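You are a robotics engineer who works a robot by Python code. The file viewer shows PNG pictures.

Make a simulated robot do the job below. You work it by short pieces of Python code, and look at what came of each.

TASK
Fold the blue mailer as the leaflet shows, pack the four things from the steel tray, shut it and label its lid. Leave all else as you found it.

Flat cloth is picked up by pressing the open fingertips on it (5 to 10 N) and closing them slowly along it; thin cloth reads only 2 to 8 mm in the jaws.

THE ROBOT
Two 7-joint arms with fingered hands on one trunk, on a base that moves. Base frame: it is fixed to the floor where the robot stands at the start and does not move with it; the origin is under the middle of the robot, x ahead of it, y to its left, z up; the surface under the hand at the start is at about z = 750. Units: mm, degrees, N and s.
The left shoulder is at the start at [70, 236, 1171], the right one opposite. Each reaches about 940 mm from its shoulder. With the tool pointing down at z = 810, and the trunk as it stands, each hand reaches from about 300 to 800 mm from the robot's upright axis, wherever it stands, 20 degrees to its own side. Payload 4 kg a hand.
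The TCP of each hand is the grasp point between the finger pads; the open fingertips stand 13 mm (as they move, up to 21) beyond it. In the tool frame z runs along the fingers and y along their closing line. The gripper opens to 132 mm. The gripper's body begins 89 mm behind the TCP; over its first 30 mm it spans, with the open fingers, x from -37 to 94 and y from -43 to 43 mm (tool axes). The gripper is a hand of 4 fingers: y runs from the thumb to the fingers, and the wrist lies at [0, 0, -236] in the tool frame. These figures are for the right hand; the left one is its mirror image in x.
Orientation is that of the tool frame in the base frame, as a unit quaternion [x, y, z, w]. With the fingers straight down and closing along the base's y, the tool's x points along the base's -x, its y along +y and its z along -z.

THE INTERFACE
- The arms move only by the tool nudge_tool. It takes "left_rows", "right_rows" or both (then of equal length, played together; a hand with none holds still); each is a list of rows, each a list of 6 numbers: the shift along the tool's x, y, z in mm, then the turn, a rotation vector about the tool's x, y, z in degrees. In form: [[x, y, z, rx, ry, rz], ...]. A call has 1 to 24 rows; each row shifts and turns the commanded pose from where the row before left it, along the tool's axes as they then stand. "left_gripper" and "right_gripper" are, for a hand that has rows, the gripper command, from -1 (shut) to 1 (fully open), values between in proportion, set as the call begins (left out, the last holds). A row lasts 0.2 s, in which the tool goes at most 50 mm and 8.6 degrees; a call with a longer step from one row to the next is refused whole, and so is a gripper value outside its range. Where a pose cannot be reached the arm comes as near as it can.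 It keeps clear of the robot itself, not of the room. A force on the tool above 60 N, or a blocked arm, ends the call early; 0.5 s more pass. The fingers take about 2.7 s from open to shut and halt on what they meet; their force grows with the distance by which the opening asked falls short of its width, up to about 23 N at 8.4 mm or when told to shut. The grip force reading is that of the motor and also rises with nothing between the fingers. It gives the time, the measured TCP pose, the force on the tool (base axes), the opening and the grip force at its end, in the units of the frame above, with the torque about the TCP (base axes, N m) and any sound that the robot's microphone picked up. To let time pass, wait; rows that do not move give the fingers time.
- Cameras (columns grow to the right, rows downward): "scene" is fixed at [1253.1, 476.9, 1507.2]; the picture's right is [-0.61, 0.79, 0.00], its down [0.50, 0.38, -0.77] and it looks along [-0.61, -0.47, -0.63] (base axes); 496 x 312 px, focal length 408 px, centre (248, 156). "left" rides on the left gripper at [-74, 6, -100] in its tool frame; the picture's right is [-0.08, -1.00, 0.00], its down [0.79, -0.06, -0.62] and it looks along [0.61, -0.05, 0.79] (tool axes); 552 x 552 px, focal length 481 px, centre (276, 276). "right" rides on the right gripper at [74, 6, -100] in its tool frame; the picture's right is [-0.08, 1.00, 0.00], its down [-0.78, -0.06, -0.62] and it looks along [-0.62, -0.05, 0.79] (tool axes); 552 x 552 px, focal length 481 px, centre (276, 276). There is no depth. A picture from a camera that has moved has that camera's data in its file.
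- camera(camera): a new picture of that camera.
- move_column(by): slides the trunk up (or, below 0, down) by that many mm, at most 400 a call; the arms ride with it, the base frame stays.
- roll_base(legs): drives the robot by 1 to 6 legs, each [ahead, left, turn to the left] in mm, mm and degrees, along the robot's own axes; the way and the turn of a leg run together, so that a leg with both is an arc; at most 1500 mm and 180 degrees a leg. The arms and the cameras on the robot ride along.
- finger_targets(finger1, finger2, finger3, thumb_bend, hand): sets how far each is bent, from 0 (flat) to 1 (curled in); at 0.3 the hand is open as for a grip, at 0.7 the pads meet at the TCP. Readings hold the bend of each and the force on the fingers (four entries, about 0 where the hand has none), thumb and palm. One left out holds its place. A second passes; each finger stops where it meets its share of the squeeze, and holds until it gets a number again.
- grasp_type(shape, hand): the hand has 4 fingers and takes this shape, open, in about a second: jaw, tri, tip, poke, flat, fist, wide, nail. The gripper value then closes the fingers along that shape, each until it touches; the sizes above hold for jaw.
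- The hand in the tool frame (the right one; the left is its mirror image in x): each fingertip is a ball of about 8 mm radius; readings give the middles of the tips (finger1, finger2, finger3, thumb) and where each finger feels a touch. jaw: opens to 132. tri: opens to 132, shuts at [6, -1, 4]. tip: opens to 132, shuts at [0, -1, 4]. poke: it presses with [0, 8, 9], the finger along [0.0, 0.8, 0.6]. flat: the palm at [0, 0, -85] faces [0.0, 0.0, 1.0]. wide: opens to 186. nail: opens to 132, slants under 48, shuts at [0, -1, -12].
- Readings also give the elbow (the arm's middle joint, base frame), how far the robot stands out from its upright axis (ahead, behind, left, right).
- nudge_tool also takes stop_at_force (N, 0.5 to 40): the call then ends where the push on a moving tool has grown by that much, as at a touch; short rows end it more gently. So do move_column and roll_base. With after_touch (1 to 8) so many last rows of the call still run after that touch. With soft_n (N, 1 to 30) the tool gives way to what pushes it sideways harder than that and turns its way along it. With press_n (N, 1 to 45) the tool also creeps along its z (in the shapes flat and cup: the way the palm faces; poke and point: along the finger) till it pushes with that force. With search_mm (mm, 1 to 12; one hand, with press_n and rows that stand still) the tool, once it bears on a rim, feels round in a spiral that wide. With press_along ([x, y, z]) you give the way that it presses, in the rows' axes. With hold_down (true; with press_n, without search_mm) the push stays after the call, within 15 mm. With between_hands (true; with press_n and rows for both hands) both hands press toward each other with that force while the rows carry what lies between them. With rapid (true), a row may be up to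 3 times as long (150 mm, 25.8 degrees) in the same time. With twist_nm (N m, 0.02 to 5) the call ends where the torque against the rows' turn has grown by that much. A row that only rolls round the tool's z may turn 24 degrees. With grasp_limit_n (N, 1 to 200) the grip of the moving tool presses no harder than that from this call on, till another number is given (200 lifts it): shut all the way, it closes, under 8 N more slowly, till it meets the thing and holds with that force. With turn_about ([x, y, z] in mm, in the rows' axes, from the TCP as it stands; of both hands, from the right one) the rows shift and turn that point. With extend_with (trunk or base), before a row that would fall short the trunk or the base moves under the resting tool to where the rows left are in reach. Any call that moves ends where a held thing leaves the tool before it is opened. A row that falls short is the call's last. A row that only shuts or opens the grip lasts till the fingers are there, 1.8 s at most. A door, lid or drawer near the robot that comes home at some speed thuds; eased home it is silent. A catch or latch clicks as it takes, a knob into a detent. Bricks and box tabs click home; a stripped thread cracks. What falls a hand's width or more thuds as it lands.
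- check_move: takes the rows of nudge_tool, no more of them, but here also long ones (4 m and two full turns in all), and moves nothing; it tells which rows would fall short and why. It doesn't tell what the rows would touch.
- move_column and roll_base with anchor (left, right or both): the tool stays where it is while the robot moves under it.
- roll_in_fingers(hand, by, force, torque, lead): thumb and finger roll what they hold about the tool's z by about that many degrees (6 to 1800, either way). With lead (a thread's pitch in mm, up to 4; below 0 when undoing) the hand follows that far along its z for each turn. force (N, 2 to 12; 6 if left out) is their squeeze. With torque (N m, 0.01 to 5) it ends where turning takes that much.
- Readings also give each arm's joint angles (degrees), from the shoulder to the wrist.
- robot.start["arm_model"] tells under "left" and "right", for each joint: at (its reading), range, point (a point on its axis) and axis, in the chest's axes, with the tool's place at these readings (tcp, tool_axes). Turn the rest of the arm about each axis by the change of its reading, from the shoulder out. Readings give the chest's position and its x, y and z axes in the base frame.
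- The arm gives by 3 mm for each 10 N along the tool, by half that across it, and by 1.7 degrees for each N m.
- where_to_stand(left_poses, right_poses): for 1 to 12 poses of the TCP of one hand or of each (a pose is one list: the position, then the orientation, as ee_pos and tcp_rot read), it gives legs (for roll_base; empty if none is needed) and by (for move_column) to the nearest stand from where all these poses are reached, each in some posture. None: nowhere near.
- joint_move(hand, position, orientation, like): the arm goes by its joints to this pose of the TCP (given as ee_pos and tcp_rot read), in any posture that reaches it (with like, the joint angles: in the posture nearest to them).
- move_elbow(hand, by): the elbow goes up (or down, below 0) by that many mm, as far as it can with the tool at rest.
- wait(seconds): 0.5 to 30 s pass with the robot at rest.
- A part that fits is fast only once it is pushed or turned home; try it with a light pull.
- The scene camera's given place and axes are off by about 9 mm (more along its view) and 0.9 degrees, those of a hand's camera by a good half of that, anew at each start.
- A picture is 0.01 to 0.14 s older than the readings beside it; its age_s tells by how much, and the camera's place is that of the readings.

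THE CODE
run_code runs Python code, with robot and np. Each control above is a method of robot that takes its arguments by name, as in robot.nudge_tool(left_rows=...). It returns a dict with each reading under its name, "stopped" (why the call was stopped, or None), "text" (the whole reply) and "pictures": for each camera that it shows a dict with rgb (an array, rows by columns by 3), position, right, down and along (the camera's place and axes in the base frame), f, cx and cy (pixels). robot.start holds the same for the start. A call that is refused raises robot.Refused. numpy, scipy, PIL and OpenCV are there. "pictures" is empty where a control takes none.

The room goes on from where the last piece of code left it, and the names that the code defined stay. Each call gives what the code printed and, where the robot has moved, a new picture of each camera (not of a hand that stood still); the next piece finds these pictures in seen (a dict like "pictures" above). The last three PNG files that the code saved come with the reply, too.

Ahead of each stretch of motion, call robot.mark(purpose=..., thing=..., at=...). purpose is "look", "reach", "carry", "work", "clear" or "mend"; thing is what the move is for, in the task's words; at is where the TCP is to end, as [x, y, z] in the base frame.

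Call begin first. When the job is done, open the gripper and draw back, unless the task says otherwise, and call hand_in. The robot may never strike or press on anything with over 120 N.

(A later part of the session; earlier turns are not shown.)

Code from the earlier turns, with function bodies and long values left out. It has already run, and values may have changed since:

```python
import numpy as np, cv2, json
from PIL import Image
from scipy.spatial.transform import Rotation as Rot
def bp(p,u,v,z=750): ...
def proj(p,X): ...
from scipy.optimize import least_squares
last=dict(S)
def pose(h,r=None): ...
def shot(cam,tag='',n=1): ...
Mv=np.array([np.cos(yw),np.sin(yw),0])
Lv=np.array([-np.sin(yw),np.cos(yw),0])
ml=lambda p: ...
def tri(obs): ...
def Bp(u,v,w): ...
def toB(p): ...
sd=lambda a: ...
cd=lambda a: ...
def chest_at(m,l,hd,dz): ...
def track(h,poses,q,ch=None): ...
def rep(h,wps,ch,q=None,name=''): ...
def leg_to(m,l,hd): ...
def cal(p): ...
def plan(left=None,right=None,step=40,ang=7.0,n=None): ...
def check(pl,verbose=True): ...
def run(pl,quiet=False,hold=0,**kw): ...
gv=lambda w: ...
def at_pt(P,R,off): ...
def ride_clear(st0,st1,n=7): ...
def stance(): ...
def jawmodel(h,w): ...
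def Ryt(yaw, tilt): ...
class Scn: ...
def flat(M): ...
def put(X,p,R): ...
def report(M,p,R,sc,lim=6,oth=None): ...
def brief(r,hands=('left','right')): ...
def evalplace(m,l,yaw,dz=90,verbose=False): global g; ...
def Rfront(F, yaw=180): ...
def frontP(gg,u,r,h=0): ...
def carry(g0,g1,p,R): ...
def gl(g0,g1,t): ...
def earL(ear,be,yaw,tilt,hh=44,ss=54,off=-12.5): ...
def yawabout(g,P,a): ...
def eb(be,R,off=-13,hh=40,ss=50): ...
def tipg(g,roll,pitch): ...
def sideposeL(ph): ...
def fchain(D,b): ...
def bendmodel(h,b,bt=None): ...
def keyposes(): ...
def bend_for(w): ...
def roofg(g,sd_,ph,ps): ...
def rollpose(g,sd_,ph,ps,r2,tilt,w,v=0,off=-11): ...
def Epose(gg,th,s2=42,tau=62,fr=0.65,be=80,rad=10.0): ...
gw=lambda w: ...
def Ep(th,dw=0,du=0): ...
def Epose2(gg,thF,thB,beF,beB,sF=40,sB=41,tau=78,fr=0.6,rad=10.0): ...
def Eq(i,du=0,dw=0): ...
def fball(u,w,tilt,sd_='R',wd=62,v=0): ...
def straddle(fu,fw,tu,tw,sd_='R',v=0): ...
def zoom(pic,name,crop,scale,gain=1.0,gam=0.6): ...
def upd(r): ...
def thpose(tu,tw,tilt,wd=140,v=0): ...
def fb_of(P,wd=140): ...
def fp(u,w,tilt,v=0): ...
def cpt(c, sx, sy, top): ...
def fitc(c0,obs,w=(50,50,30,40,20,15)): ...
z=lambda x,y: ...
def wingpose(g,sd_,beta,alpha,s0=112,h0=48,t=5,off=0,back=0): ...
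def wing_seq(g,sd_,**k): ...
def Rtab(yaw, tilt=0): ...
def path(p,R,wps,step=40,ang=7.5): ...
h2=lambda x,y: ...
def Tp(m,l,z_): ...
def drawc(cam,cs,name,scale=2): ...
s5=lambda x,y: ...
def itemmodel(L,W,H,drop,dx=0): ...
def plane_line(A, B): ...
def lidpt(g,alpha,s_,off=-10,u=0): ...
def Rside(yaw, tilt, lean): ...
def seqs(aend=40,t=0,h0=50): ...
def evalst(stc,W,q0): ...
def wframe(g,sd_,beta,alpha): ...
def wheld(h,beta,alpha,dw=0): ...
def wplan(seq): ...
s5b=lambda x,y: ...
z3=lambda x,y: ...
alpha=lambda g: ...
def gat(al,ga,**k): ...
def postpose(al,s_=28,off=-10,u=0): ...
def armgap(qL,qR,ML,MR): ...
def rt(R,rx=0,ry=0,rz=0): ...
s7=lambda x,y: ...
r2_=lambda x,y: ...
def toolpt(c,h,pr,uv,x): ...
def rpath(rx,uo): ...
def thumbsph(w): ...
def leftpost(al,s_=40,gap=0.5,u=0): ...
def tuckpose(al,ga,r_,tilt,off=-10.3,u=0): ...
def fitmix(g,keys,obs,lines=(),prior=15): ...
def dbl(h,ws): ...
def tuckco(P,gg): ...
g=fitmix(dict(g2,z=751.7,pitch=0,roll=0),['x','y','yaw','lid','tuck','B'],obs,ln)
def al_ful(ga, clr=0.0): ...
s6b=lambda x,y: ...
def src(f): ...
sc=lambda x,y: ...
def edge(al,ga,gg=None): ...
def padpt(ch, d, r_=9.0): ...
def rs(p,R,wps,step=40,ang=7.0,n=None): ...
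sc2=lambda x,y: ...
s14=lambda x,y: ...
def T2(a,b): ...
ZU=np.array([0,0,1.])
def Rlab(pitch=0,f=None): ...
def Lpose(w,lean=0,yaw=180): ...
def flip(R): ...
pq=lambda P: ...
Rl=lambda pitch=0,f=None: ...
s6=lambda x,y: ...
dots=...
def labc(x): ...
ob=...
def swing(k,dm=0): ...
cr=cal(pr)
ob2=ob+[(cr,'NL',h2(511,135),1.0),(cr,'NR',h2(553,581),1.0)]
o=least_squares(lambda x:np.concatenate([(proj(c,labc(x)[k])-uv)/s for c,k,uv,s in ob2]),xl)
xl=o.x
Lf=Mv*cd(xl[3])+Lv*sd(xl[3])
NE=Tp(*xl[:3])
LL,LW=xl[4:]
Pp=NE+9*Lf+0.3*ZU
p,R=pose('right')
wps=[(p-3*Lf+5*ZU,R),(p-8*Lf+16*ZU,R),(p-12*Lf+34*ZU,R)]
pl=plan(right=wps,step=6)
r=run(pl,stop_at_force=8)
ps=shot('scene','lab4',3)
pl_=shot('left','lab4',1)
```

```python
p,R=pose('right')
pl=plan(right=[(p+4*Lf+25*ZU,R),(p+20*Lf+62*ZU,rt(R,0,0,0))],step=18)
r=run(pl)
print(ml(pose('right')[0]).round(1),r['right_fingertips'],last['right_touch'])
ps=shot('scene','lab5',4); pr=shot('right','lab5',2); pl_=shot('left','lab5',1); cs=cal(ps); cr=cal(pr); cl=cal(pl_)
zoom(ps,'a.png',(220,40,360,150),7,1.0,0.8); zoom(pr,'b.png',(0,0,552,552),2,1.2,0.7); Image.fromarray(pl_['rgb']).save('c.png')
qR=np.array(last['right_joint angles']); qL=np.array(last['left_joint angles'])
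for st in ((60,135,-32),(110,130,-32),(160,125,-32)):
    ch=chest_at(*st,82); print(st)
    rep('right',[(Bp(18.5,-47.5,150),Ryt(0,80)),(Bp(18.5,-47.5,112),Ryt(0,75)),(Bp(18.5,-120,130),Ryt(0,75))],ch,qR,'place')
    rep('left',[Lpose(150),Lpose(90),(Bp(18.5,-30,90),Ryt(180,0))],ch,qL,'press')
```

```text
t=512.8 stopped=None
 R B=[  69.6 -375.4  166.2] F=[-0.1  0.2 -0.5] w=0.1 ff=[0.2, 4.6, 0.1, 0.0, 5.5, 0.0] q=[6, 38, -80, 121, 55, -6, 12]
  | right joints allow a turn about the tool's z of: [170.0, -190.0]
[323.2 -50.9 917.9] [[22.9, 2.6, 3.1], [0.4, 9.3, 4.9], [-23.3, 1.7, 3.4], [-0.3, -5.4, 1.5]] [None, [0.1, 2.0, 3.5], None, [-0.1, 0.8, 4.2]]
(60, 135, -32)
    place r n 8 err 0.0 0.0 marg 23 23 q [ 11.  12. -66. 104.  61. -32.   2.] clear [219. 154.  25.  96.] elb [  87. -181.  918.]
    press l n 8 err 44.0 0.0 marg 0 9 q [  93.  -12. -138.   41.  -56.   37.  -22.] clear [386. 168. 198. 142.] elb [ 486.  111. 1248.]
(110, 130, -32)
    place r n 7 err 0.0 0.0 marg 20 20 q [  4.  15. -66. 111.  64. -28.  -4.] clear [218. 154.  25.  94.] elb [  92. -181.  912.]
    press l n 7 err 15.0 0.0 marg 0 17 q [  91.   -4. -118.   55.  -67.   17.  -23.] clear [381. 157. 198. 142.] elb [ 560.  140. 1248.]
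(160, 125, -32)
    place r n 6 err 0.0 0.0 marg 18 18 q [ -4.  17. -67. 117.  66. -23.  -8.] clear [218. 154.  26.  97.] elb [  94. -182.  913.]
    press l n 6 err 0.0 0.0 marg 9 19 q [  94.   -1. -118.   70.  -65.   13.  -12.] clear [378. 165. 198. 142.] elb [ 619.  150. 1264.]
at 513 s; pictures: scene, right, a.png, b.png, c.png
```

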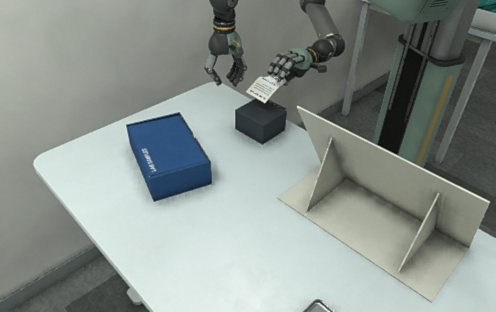

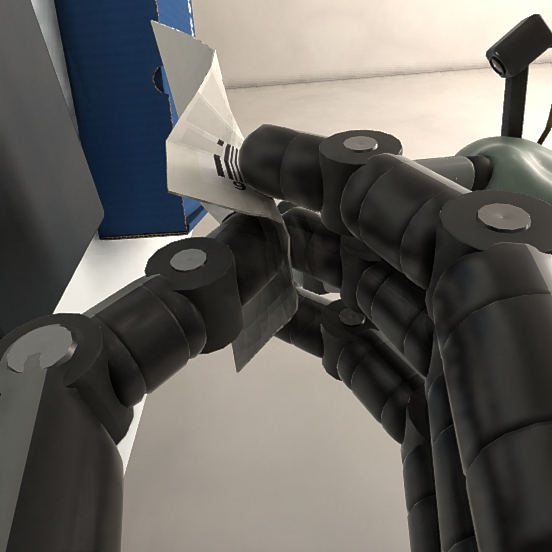

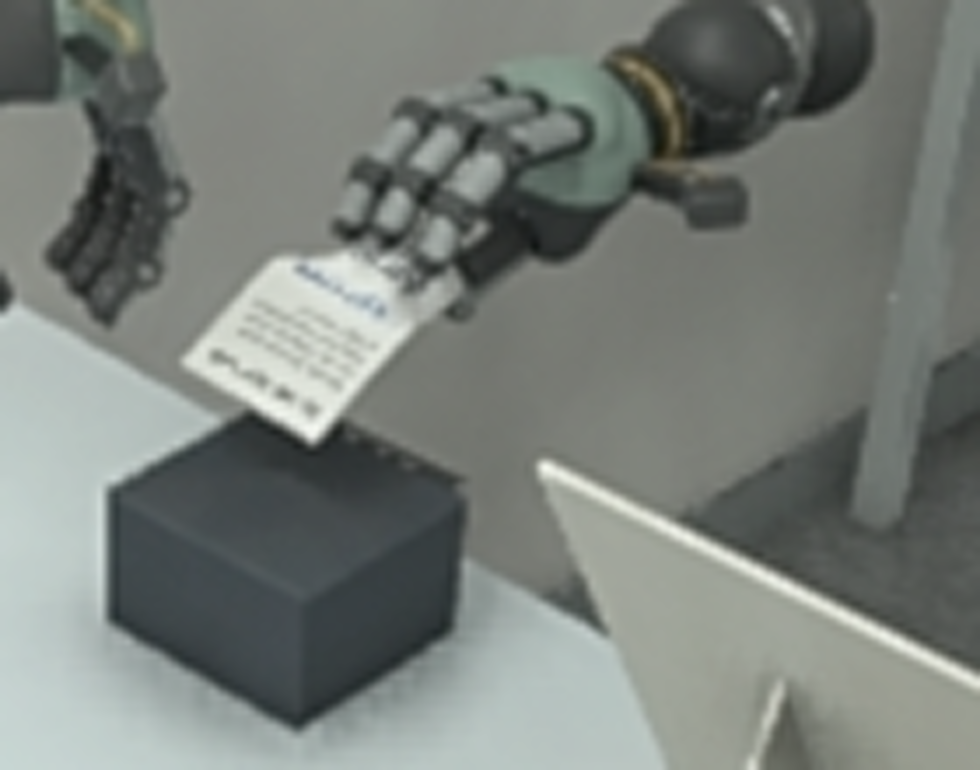

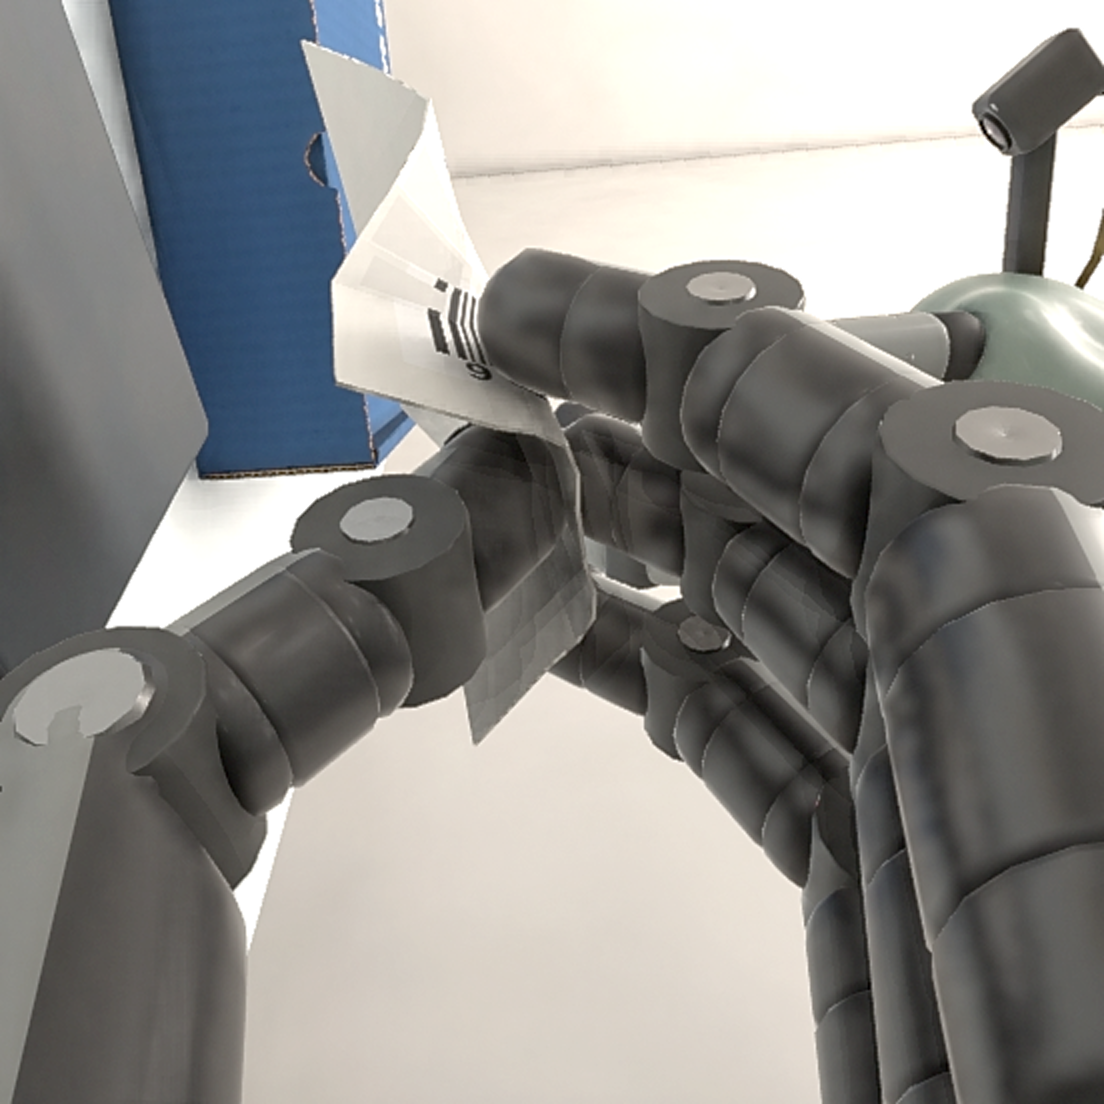

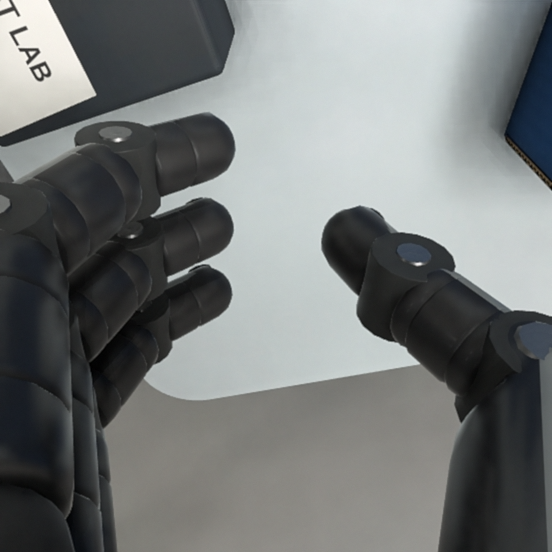

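```python
s7=lambda x,y:(220+x/7,40+y/7)
p,R=pose('right')
for nm,ob_ in (('FL',[(cr,*h2(302,40)),(cs,*s7(314,445))]),('FR',[(cl,95,94),(cs,*s7(181,360))])):
    X,e=tri(ob_); print(nm,(R.T@(X-p)).round(1),e)
print(last['right_bend'])
b2=last['right_bend'][1]
r=upd(robot.finger_targets(finger1=b2-0.015,finger3=b2-0.015,hand='right')); brief(r,('right',))
print(r['right_fingertips'],last['right_touch'],r['right_bend'],r['right_grasp_force'])
ps=shot('scene','lab6',4); pr=shot('right','lab6',2); pl_=shot('left','lab6',1); cs=cal(ps); cr=cal(pr); cl=cal(pl_)
zoom(ps,'a.png',(220,40,360,150),7,1.0,0.8); zoom(pr,'b.png',(0,0,552,552),2,1.2,0.7); Image.fromarray(pl_['rgb']).save('c.png')
```

```text
FL [ 37.9 -43.   95.7] [[-2.5, -2.1], [-0.2, -0.3]]
FR [-35.7 -33.3  97. ] [[0.7, 0.2], [0.1, -0.0]]
[0.73, 0.7, 0.73, 0.72]
t=513.6 stopped=None
 R B=[  69.6 -375.7  165.9] F=[ 0.1  0.5 -0.5] w=12.5 ff=[0.1, 4.7, 0.1, 0.0, 5.4, 0.0] q=[6, 38, -80, 121, 55, -6, 12]
  | left_mean force: [0.01, 0.11, -0.34]
  | right_mean force: [-0.02, 0.1, 0.09]
[[22.8, 9.3, 4.3], [0.5, 6.0, 6.4], [-23.6, 7.6, 3.7], [-0.3, -5.4, 1.5]] [None, [-0.3, 1.7, 4.2], None, [0.1, 1.0, 4.1]] [0.7, 0.7, 0.7, 0.71] 5.1
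at 514 s; pictures: scene, right, a.png, b.png, c.png
```

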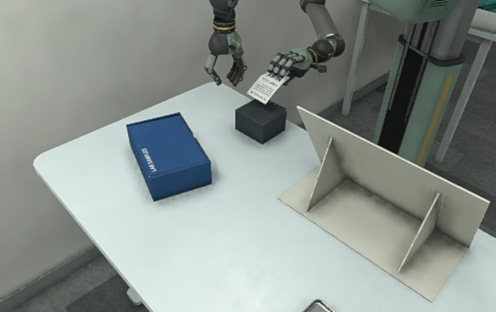

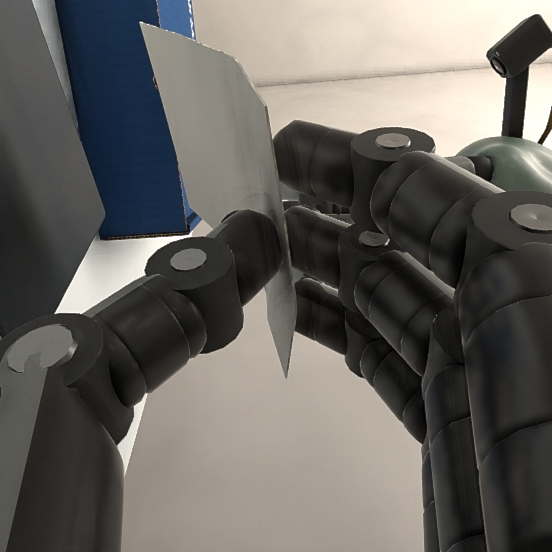

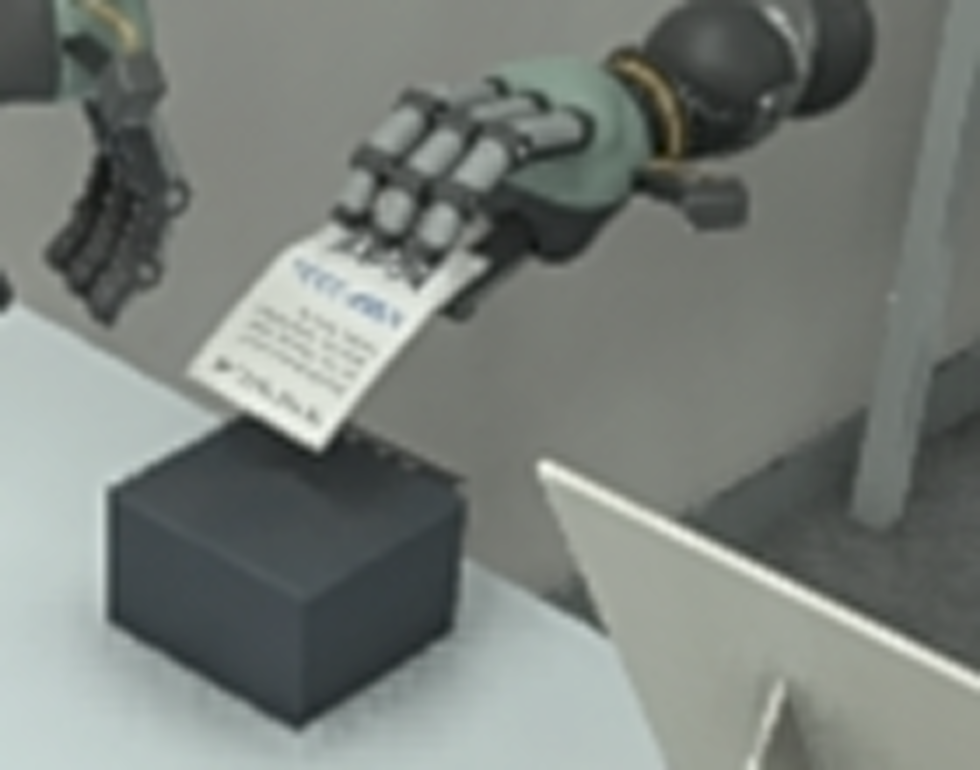

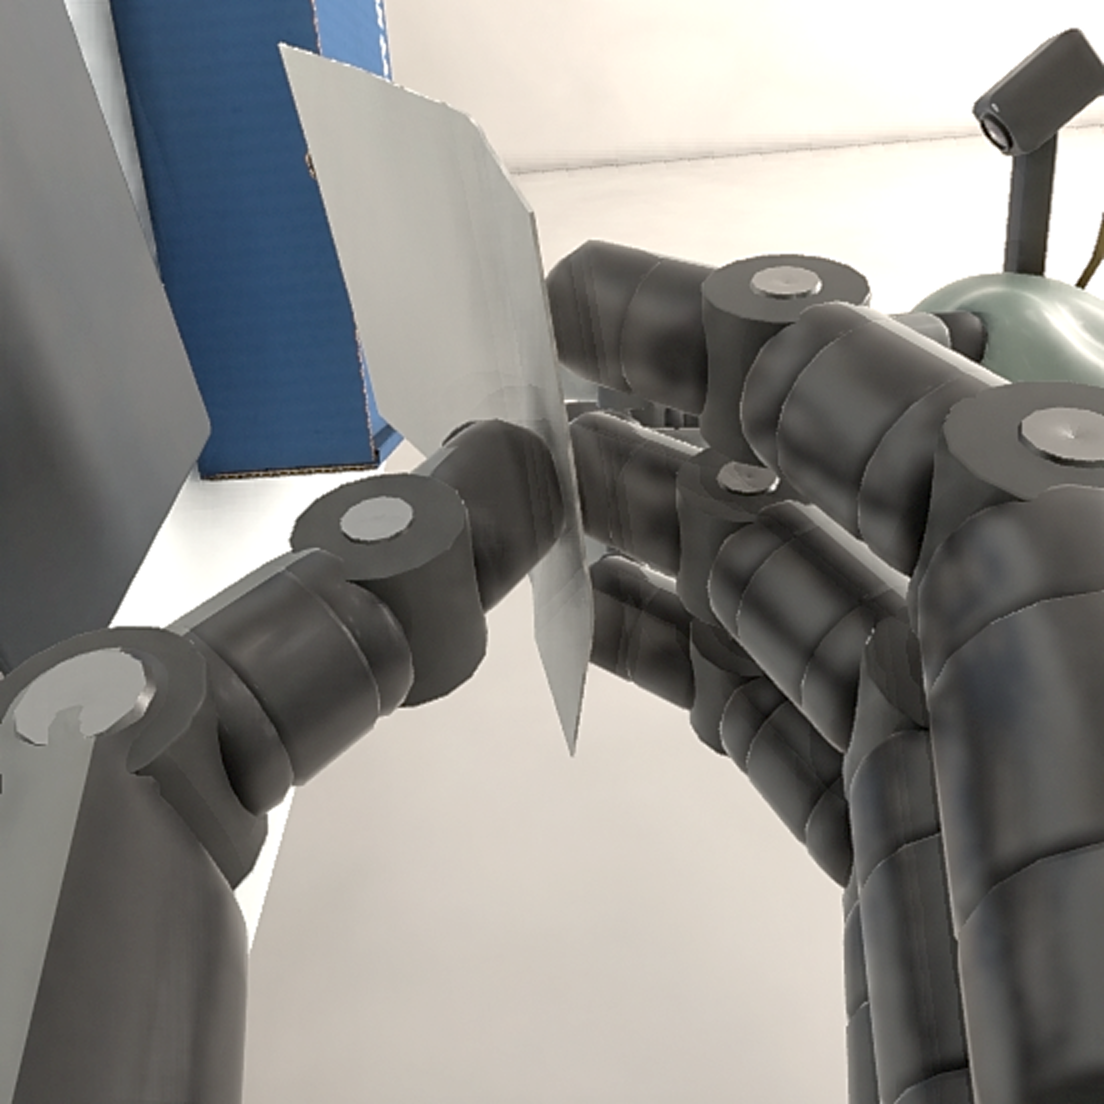

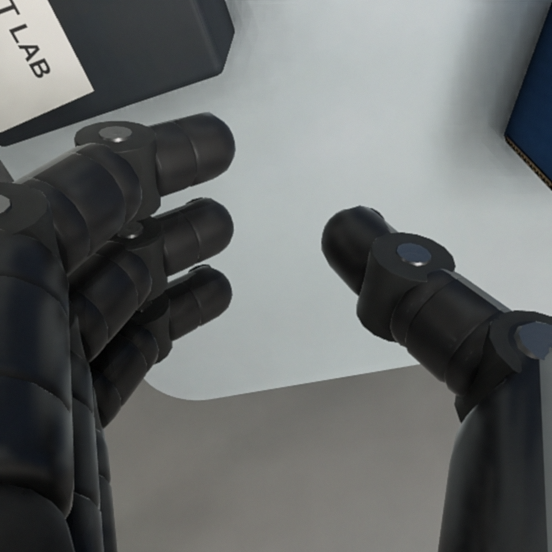

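```python
p,R=pose('right'); LT={}
for nm,ob_ in (('FL',[(cr,*h2(279,42)),(cs,*s7(321,452))]),('FR',[(cl,93,93),(cr,*h2(381,415)),(cs,*s7(189,375))]),('NL',[(cr,*h2(532,212)),(cs,*s7(490,260))])):
    X,e=tri(ob_); LT[nm]=R.T@(X-p); print(nm,LT[nm].round(1),e)
st0=stance(); st1=(165,122,-32,st0[3]); ride_clear(st0,st1,4)
robot.mark(purpose='carry',thing='label',at=Bp(18.5,-39,121).round().tolist())
r=upd(robot.roll_base(legs=[leg_to(*st1[:3])])); brief(r); print(stance(),last['right_touch'])
ps=shot('scene','lab7',4); pr=shot('right','lab7',2); pl_=shot('left','lab7',1); cs=cal(ps); cr=cal(pr); cl=cal(pl_)
zoom(ps,'a.png',(110,50,270,210),6,1.0,0.8); zoom(pr,'b.png',(0,0,552,552),2,1.2,0.7); zoom(pl_,'c.png',(0,0,552,552),2,1.0,0.8)
```

```text
FL [ 38.7 -47.   92.6] [[-3.6, -3.1], [-0.3, -0.4]]
FR [-37.3 -43.   91.4] [[-1.3, 1.6], [-1.9, -2.0], [-0.2, -0.2]]
NL [ 40.4   0.6 -13.2] [[0.8, 0.4], [0.0, 0.1]]
0.0 [[398.0, 226.0, 134.0, 228.0], [205.0, 266.0, 59.0, 124.0]]
0.33 [[392.0, 229.0, 160.0, 228.0], [199.0, 219.0, 29.0, 124.0]]
0.67 [[386.0, 228.0, 210.0, 228.0], [194.0, 185.0, 29.0, 124.0]]
1.0 [[380.0, 211.0, 272.0, 228.0], [188.0, 170.0, 29.0, 124.0]]
t=516.1 stopped=None
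 L B=[ 35.9  11.1 172.6] F=[0.5 0.3 0.3] w=23.4 ff=[0.1, 0.0, 0.1, 0.0, 0.0, 0.0] q=[102, -5, -120, 62, -68, 24, -17]
 R B=[  11.8 -143.9  166. ] F=[-0.   0.4  0.4] w=13.1 ff=[0.0, 4.7, 0.1, 0.0, 5.4, 0.0] q=[6, 38, -80, 121, 55, -6, 12]
(np.float64(157.6296558599097), np.float64(122.5788382776017), -32.4, 88.59999999999991) [None, [0.0, 2.3, 3.6], None, [-0.5, 0.9, 3.4]]
at 516 s; pictures: scene, right, left, a.png, b.png, c.png
```

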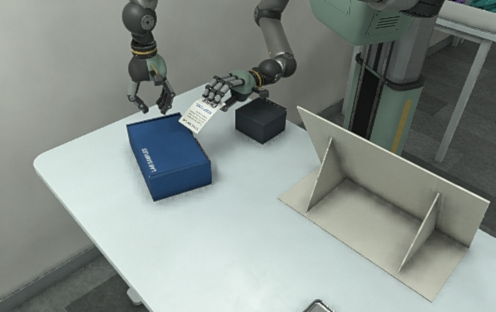

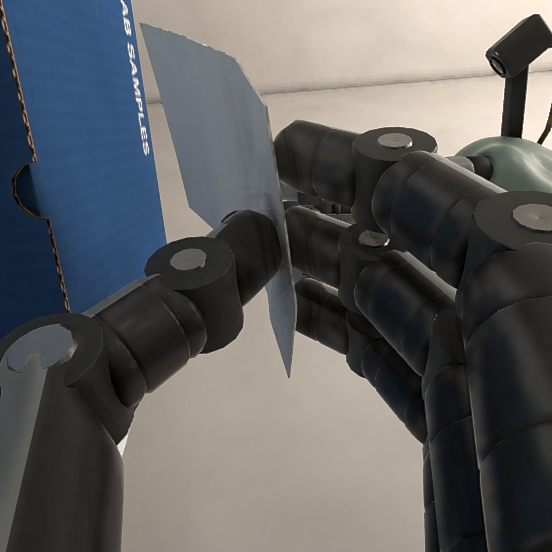

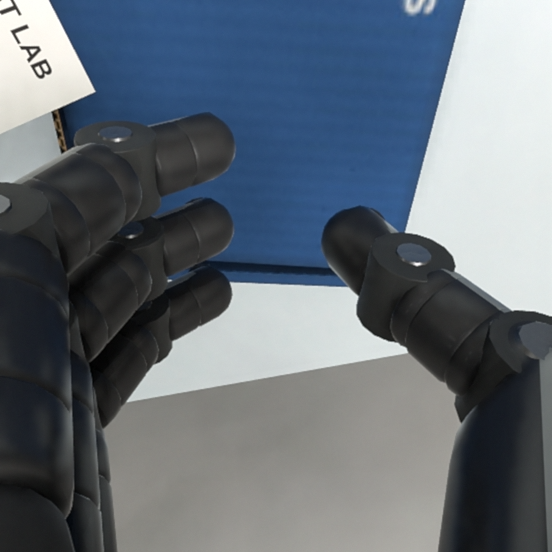

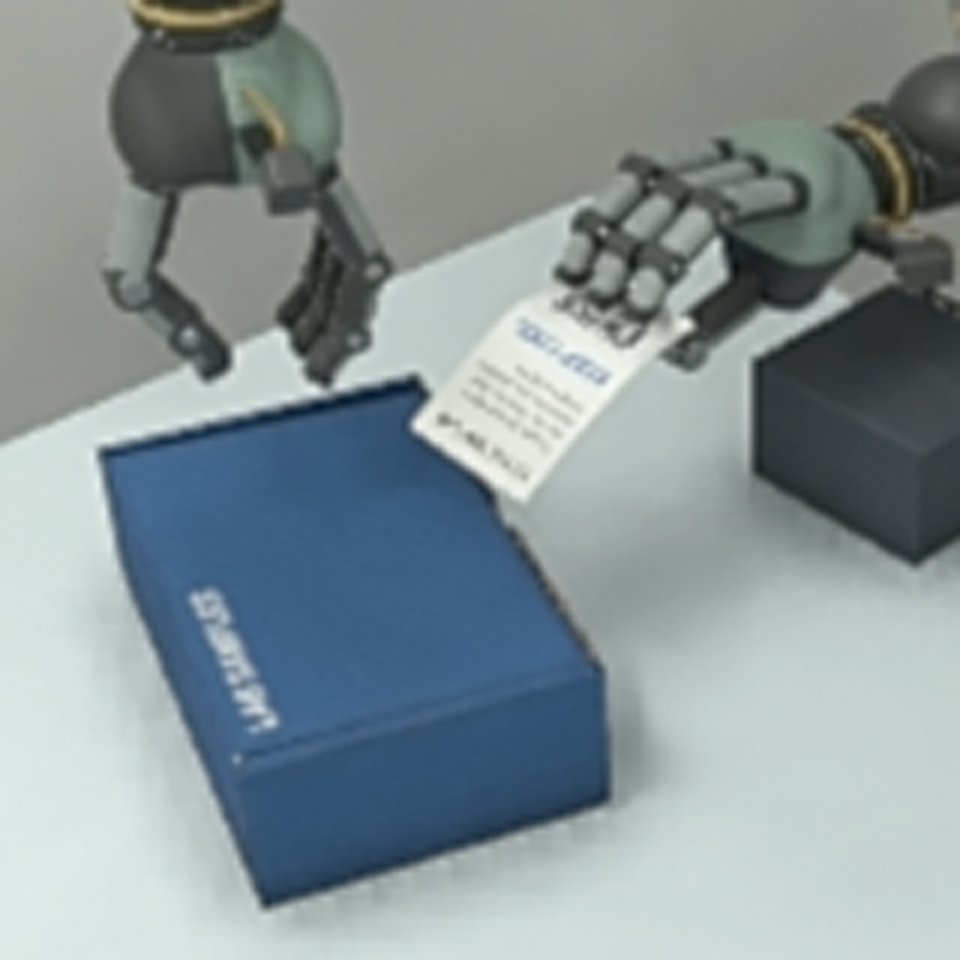

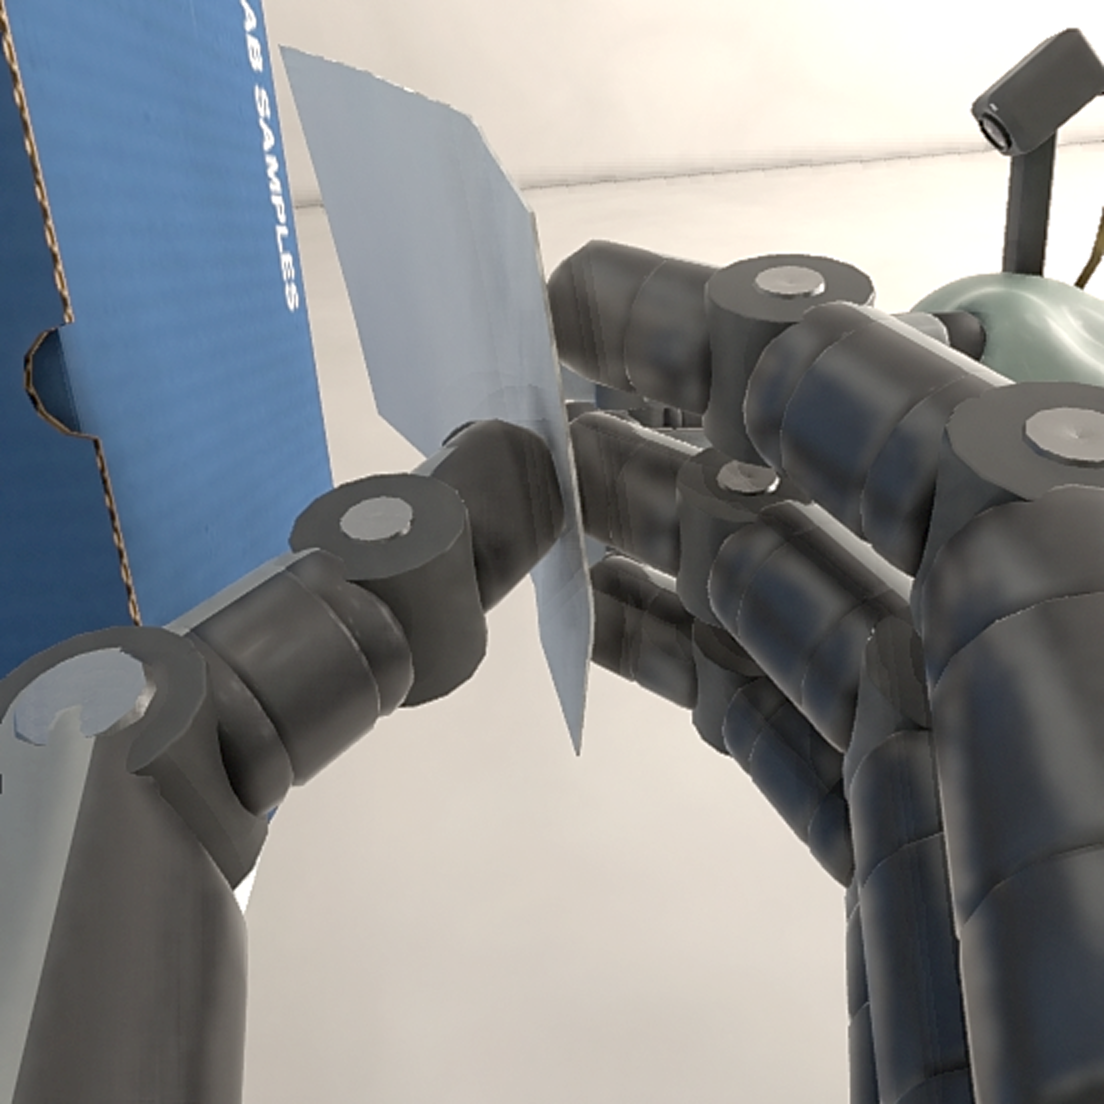

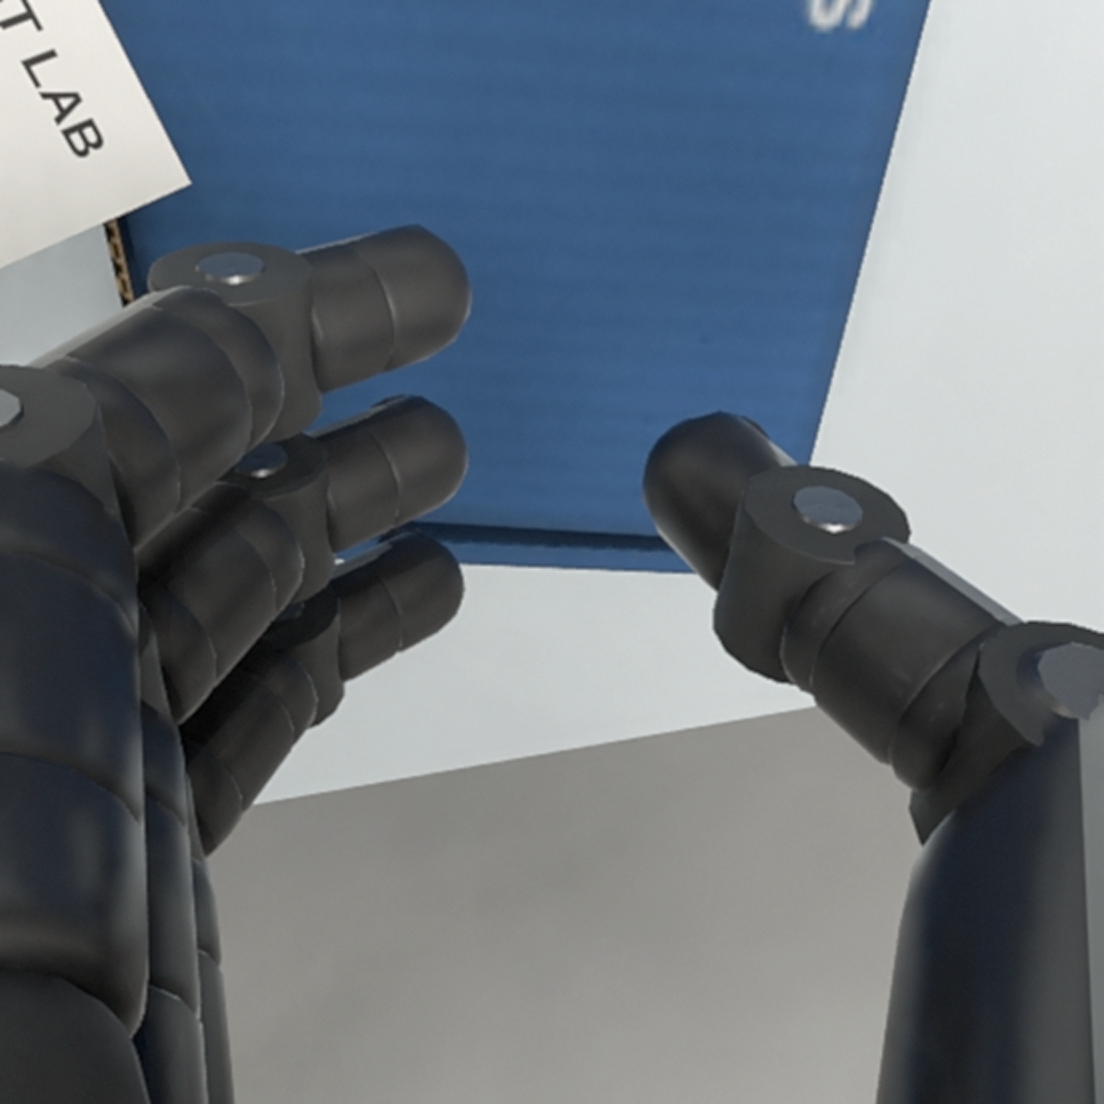

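```python
FE=np.array([0.7,-45,92.]); UC=18.5; VF=56.0
Rp=rt(Ryt(0,80),0,0,1.5)
Ph=at_pt(Bp(UC,VF,77+14),Rp,FE); print(toB(Ph[0]).round(1))
pR,RR=pose('right'); pL,RL=pose('left')
wr=[(Bp(17,-70,163),rt(Ryt(4,83),0,0,1)),Ph]
wl=[(Bp(24,58,165),Ryt(180,0)),(Bp(UC,70,138),Ryt(180,0))]
pl=plan(left=wl,right=wr,step=22,ang=4)
ML24=jawmodel('left',24); MR0_=jawmodel('right',0)
QL,_,_=track('left',pl['left'],np.array(last['left_joint angles'])); QR,_,_=track('right',pl['right'],np.array(last['right_joint angles']))
print('gap',[round(armgap(a,b,ML24,MR0_)) for a,b in zip(QL,QR)])
print('label-left',[round((np.linalg.norm(put(flat(ML24)[0],*a)[:,:3]-(b[0]+b[1]@FE),axis=1)-12).min()) for a,b in zip(pl['left'],pl['right'])])
if check(pl):
    r=run(pl)
    ps=shot('scene','lab8',4); pr=shot('right','lab8',2); pl_=shot('left','lab8',2); cs=cal(ps); cr=cal(pr); cl=cal(pl_)
    TG=[Bp(UC+a*LW/2,VF-b*LL,77) for a in(-1,1) for b in(0,1)]
    p,R=pose('right'); pts=TG+[p+R@LT[k] for k in('FL','FR')]
    zoom(ps,'a.png',(110,50,270,210),6,1.0,0.8); dots(cr,'b.png',pts); dots(cl,'c.png',pts)
```

```text
[ 20.4 -26.8 151.3]
gap [88, 85, 82, 79, 69, 53, 37]
label-left [58, 53, 50, 48, 41, 34, 30]
n 7 | every row is in reach
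   left err 0.0 q [  95.  -14. -132.   38.  -64.   37.  -26.] clear wall/stand/disp/table [373. 186. 277. 190.]
   right err 0.0 q [  7.  15. -63. 107.  59. -25.   2.] clear wall/stand/disp/table [200. 172.  30. 109.]
t=518.6 stopped=None
 L B=[ 18.1  71.  138.6] F=[ 0.4  0.2 -0.4] w=23.4 ff=[0.1, 0.0, 0.1, 0.0, 0.0, 0.1] q=[96, -13, -130, 39, -65, 35, -27]
 R B=[ 21.9 -25.3 150.3] F=[ 0.2 -0.4 -0.1] w=13.1 ff=[0.0, 4.7, 0.0, 0.0, 5.5, 0.0] q=[11, 16, -68, 107, 63, -26, 4]
  | left joints allow a turn about the tool's z of: [160.0, -220.0]
  | right joints allow a turn about the tool's z of: [180.0, -180.0]
at 519 s; pictures: scene, right, left, a.png, b.png, c.png
```

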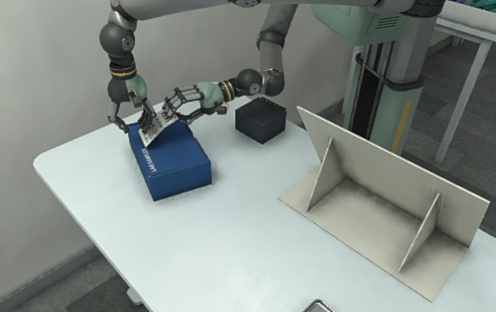

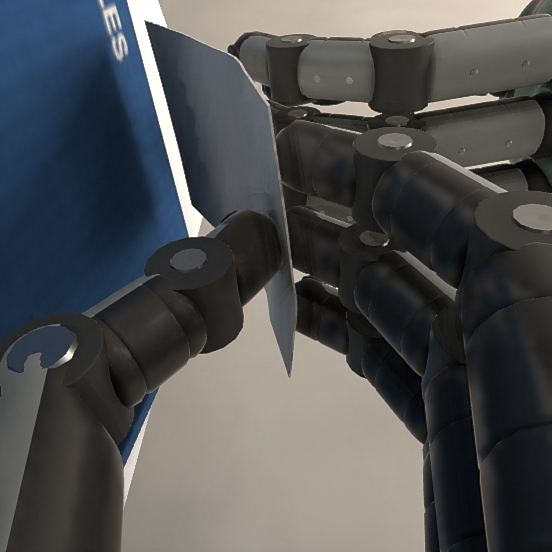

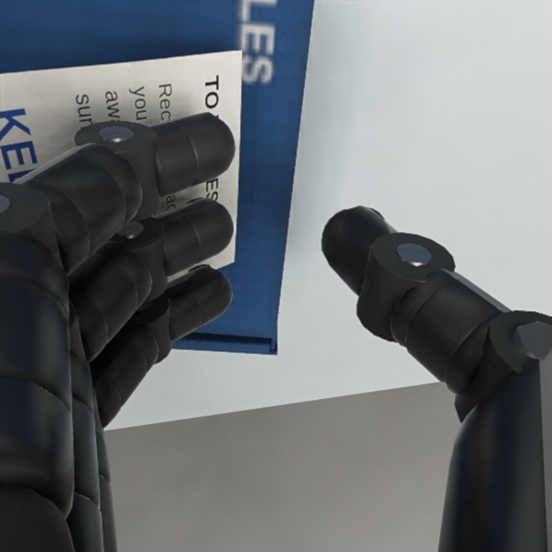

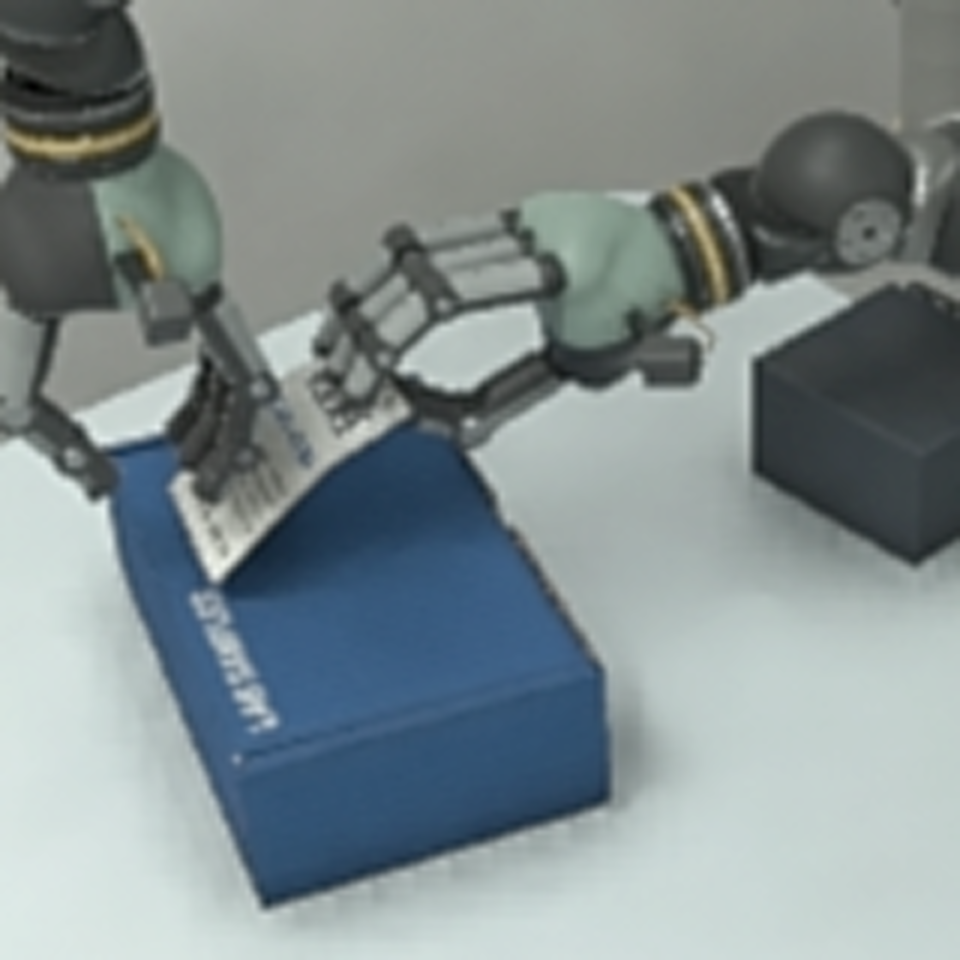

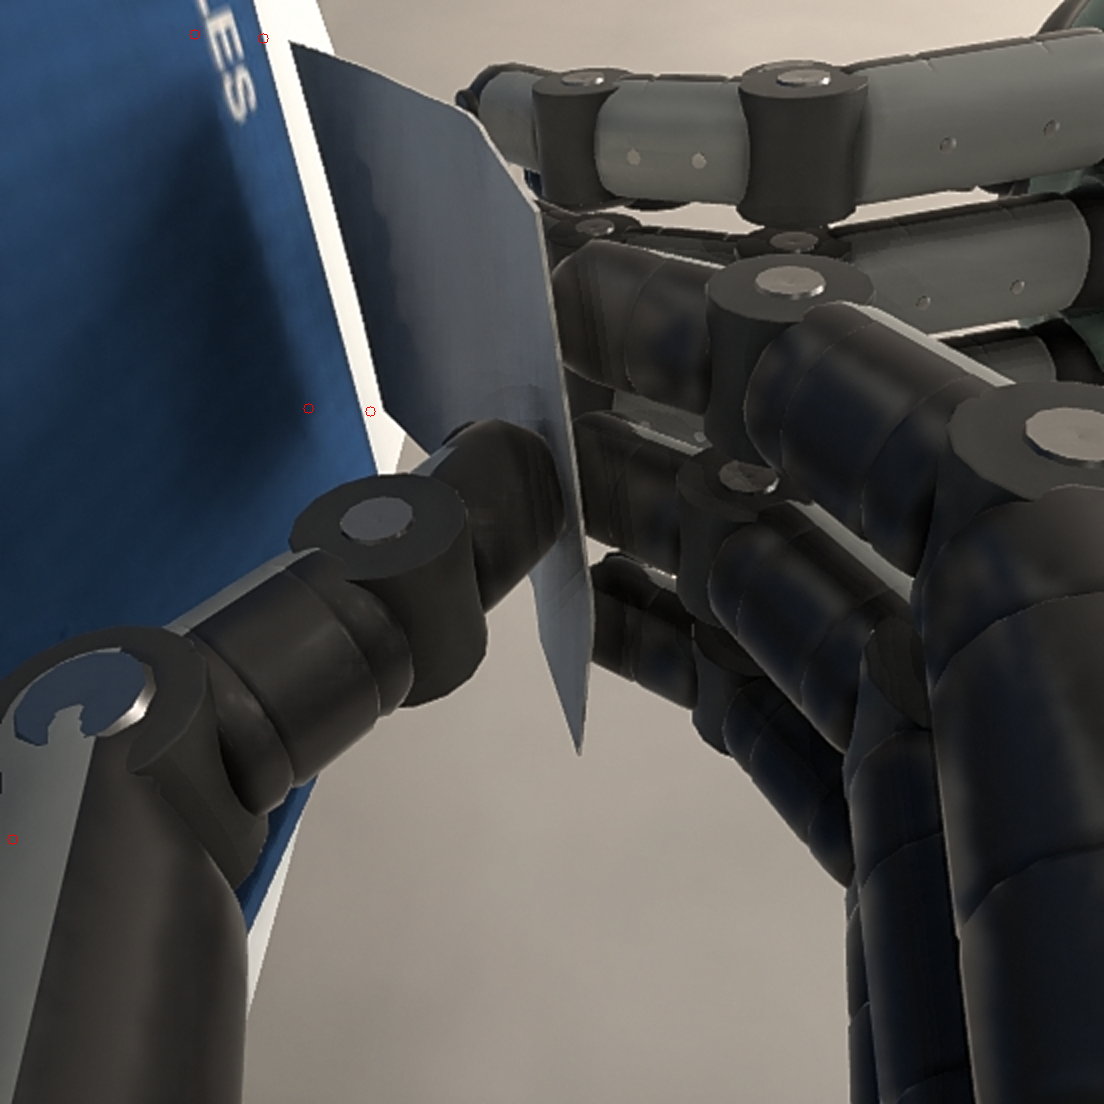

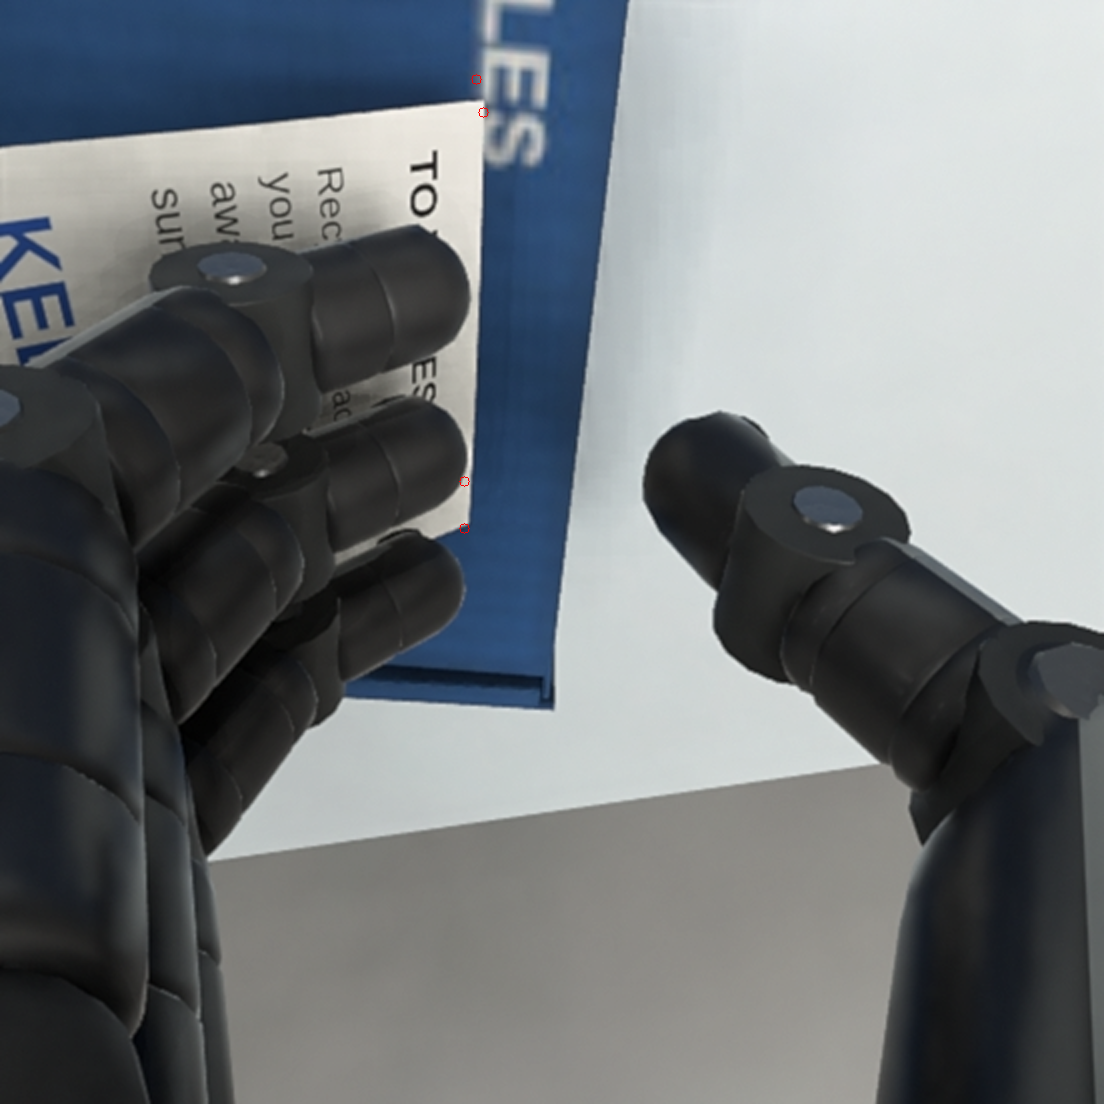

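```python
s6b=lambda x,y:(110+x/6,50+y/6)
FC={}
for nm,ob_ in (('FL',[(cl,*h2(483,100)),(cr,*h2(289,40)),(cs,*s6b(221,581))]),('FR',[(cl,*h2(469,526)),(cr,*h2(385,411)),(cs,*s6b(170,488))])):
    X,e=tri(ob_); FC[nm]=X; print(nm,toB(X).round(1),e)
print('rear right corner',toB(bp(cl,*h2(553,709),751.7+79.5)).round(1),'hinge',toB(bp(cl,*h2(628,2),751.7+77)).round(1),toB(bp(cl,*h2(570,490),751.7+77)).round(1))
print('hinge R cam',toB(bp(cr,*h2(254,2),751.7+77)).round(1),toB(bp(cr,*h2(378,470),751.7+77)).round(1))
p,R=pose('right'); print('NL',toB(p+R@LT['NL']).round(1)); FEn=R.T@((FC['FL']+FC['FR'])/2-p); print(FEn.round(1))
```

```text
FL [-19.   57.1  93.7] [[-3.2, 6.2], [-1.8, -5.1], [-0.2, 0.1]]
FR [57.9 58.5 93.5] [[1.2, 4.5], [-1.6, -2.2], [0.4, 0.1]]
rear right corner [120.8  79.5  79.5] hinge [-32.2  78.4  77. ] [57.1 77.8 77. ]
hinge R cam [-20.1  82.6  77. ] [91.9 82.7 77. ]
NL [-18.5 -38.  154.1]
[  1.5 -41.4  91.7]
at 519 s; pictures: none, as the robot has not moved
```

```python
pR,RR=pose('right'); pL,RL=pose('left')
Rz_=Rot.from_rotvec(np.radians(-0.6)*ZU).as_matrix()
R1_=Rz_@RR; P1_=at_pt(Bp(UC,VF,77),R1_,FEn)
R2_=rt(R1_,3,0,0); print('pitch',np.degrees(np.arcsin(-R2_[2,2])).round(1))
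b1=toB(P1_[0]); P2_=(Bp(b1[0],VF-89,123.5),R2_); print(b1.round(1),report(MR0_,*P2_,Scn(g),8))
pl=plan(right=[P1_,P2_],left=[(Bp(UC,68.5,108),Ryt(180,0))],n=7)
QL,_,_=track('left',pl['left'],np.array(last['left_joint angles'])); QR,_,_=track('right',pl['right'],np.array(last['right_joint angles']))
print('gap',[round(armgap(a,b,ML24,MR0_)) for a,b in zip(QL,QR)])
if np.degrees(np.arcsin(-R2_[2,2]))>11.5 and check(pl):
    r=run(pl)
    ps=shot('scene','lab9',4); pr=shot('right','lab9',2); pl_=shot('left','lab9',2); cs=cal(ps); cr=cal(pr); cl=cal(pl_)
    zoom(ps,'a.png',(110,50,270,210),6,1.0,0.8); dots(cr,'b.png',TG); dots(cl,'c.png',TG)
```

```text
pitch 13.1
[ 20.  -27.1 133.7] {'th/F': 3, 'th/lid': 5, 'th/tuck': 5}
gap [37, 37, 37, 38, 39, 39, 40]
n 7 | every row is in reach
   left err 0.0 q [  91.  -14. -133.   35.  -63.   35.  -27.] clear wall/stand/disp/table [373. 171. 294. 160.]
   right err 0.0 q [  5.  14. -62. 105.  58. -25.   3.] clear wall/stand/disp/table [286. 191.  28. 102.]
t=521.2 stopped=None
 L B=[ 19.3  70.3 108.8] F=[ 0.8 -0.5  0. ] w=23.4 ff=[0.0, 0.0, 0.0, 0.1, 0.1, 0.1] q=[92, -13, -131, 38, -63, 33, -27]
 R B=[ 17.9 -34.3 123.2] F=[0.4 0.  0.5] w=13.1 ff=[0.0, 4.6, 0.0, 0.1, 5.5, 0.1] q=[10, 16, -68, 104, 63, -27, 5]
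  | left joints allow a turn about the tool's z of: [160.0, -220.0]
  | right joints allow a turn about the tool's z of: [180.0, -180.0]
at 521 s; pictures: scene, right, left, a.png, b.png, c.png
```

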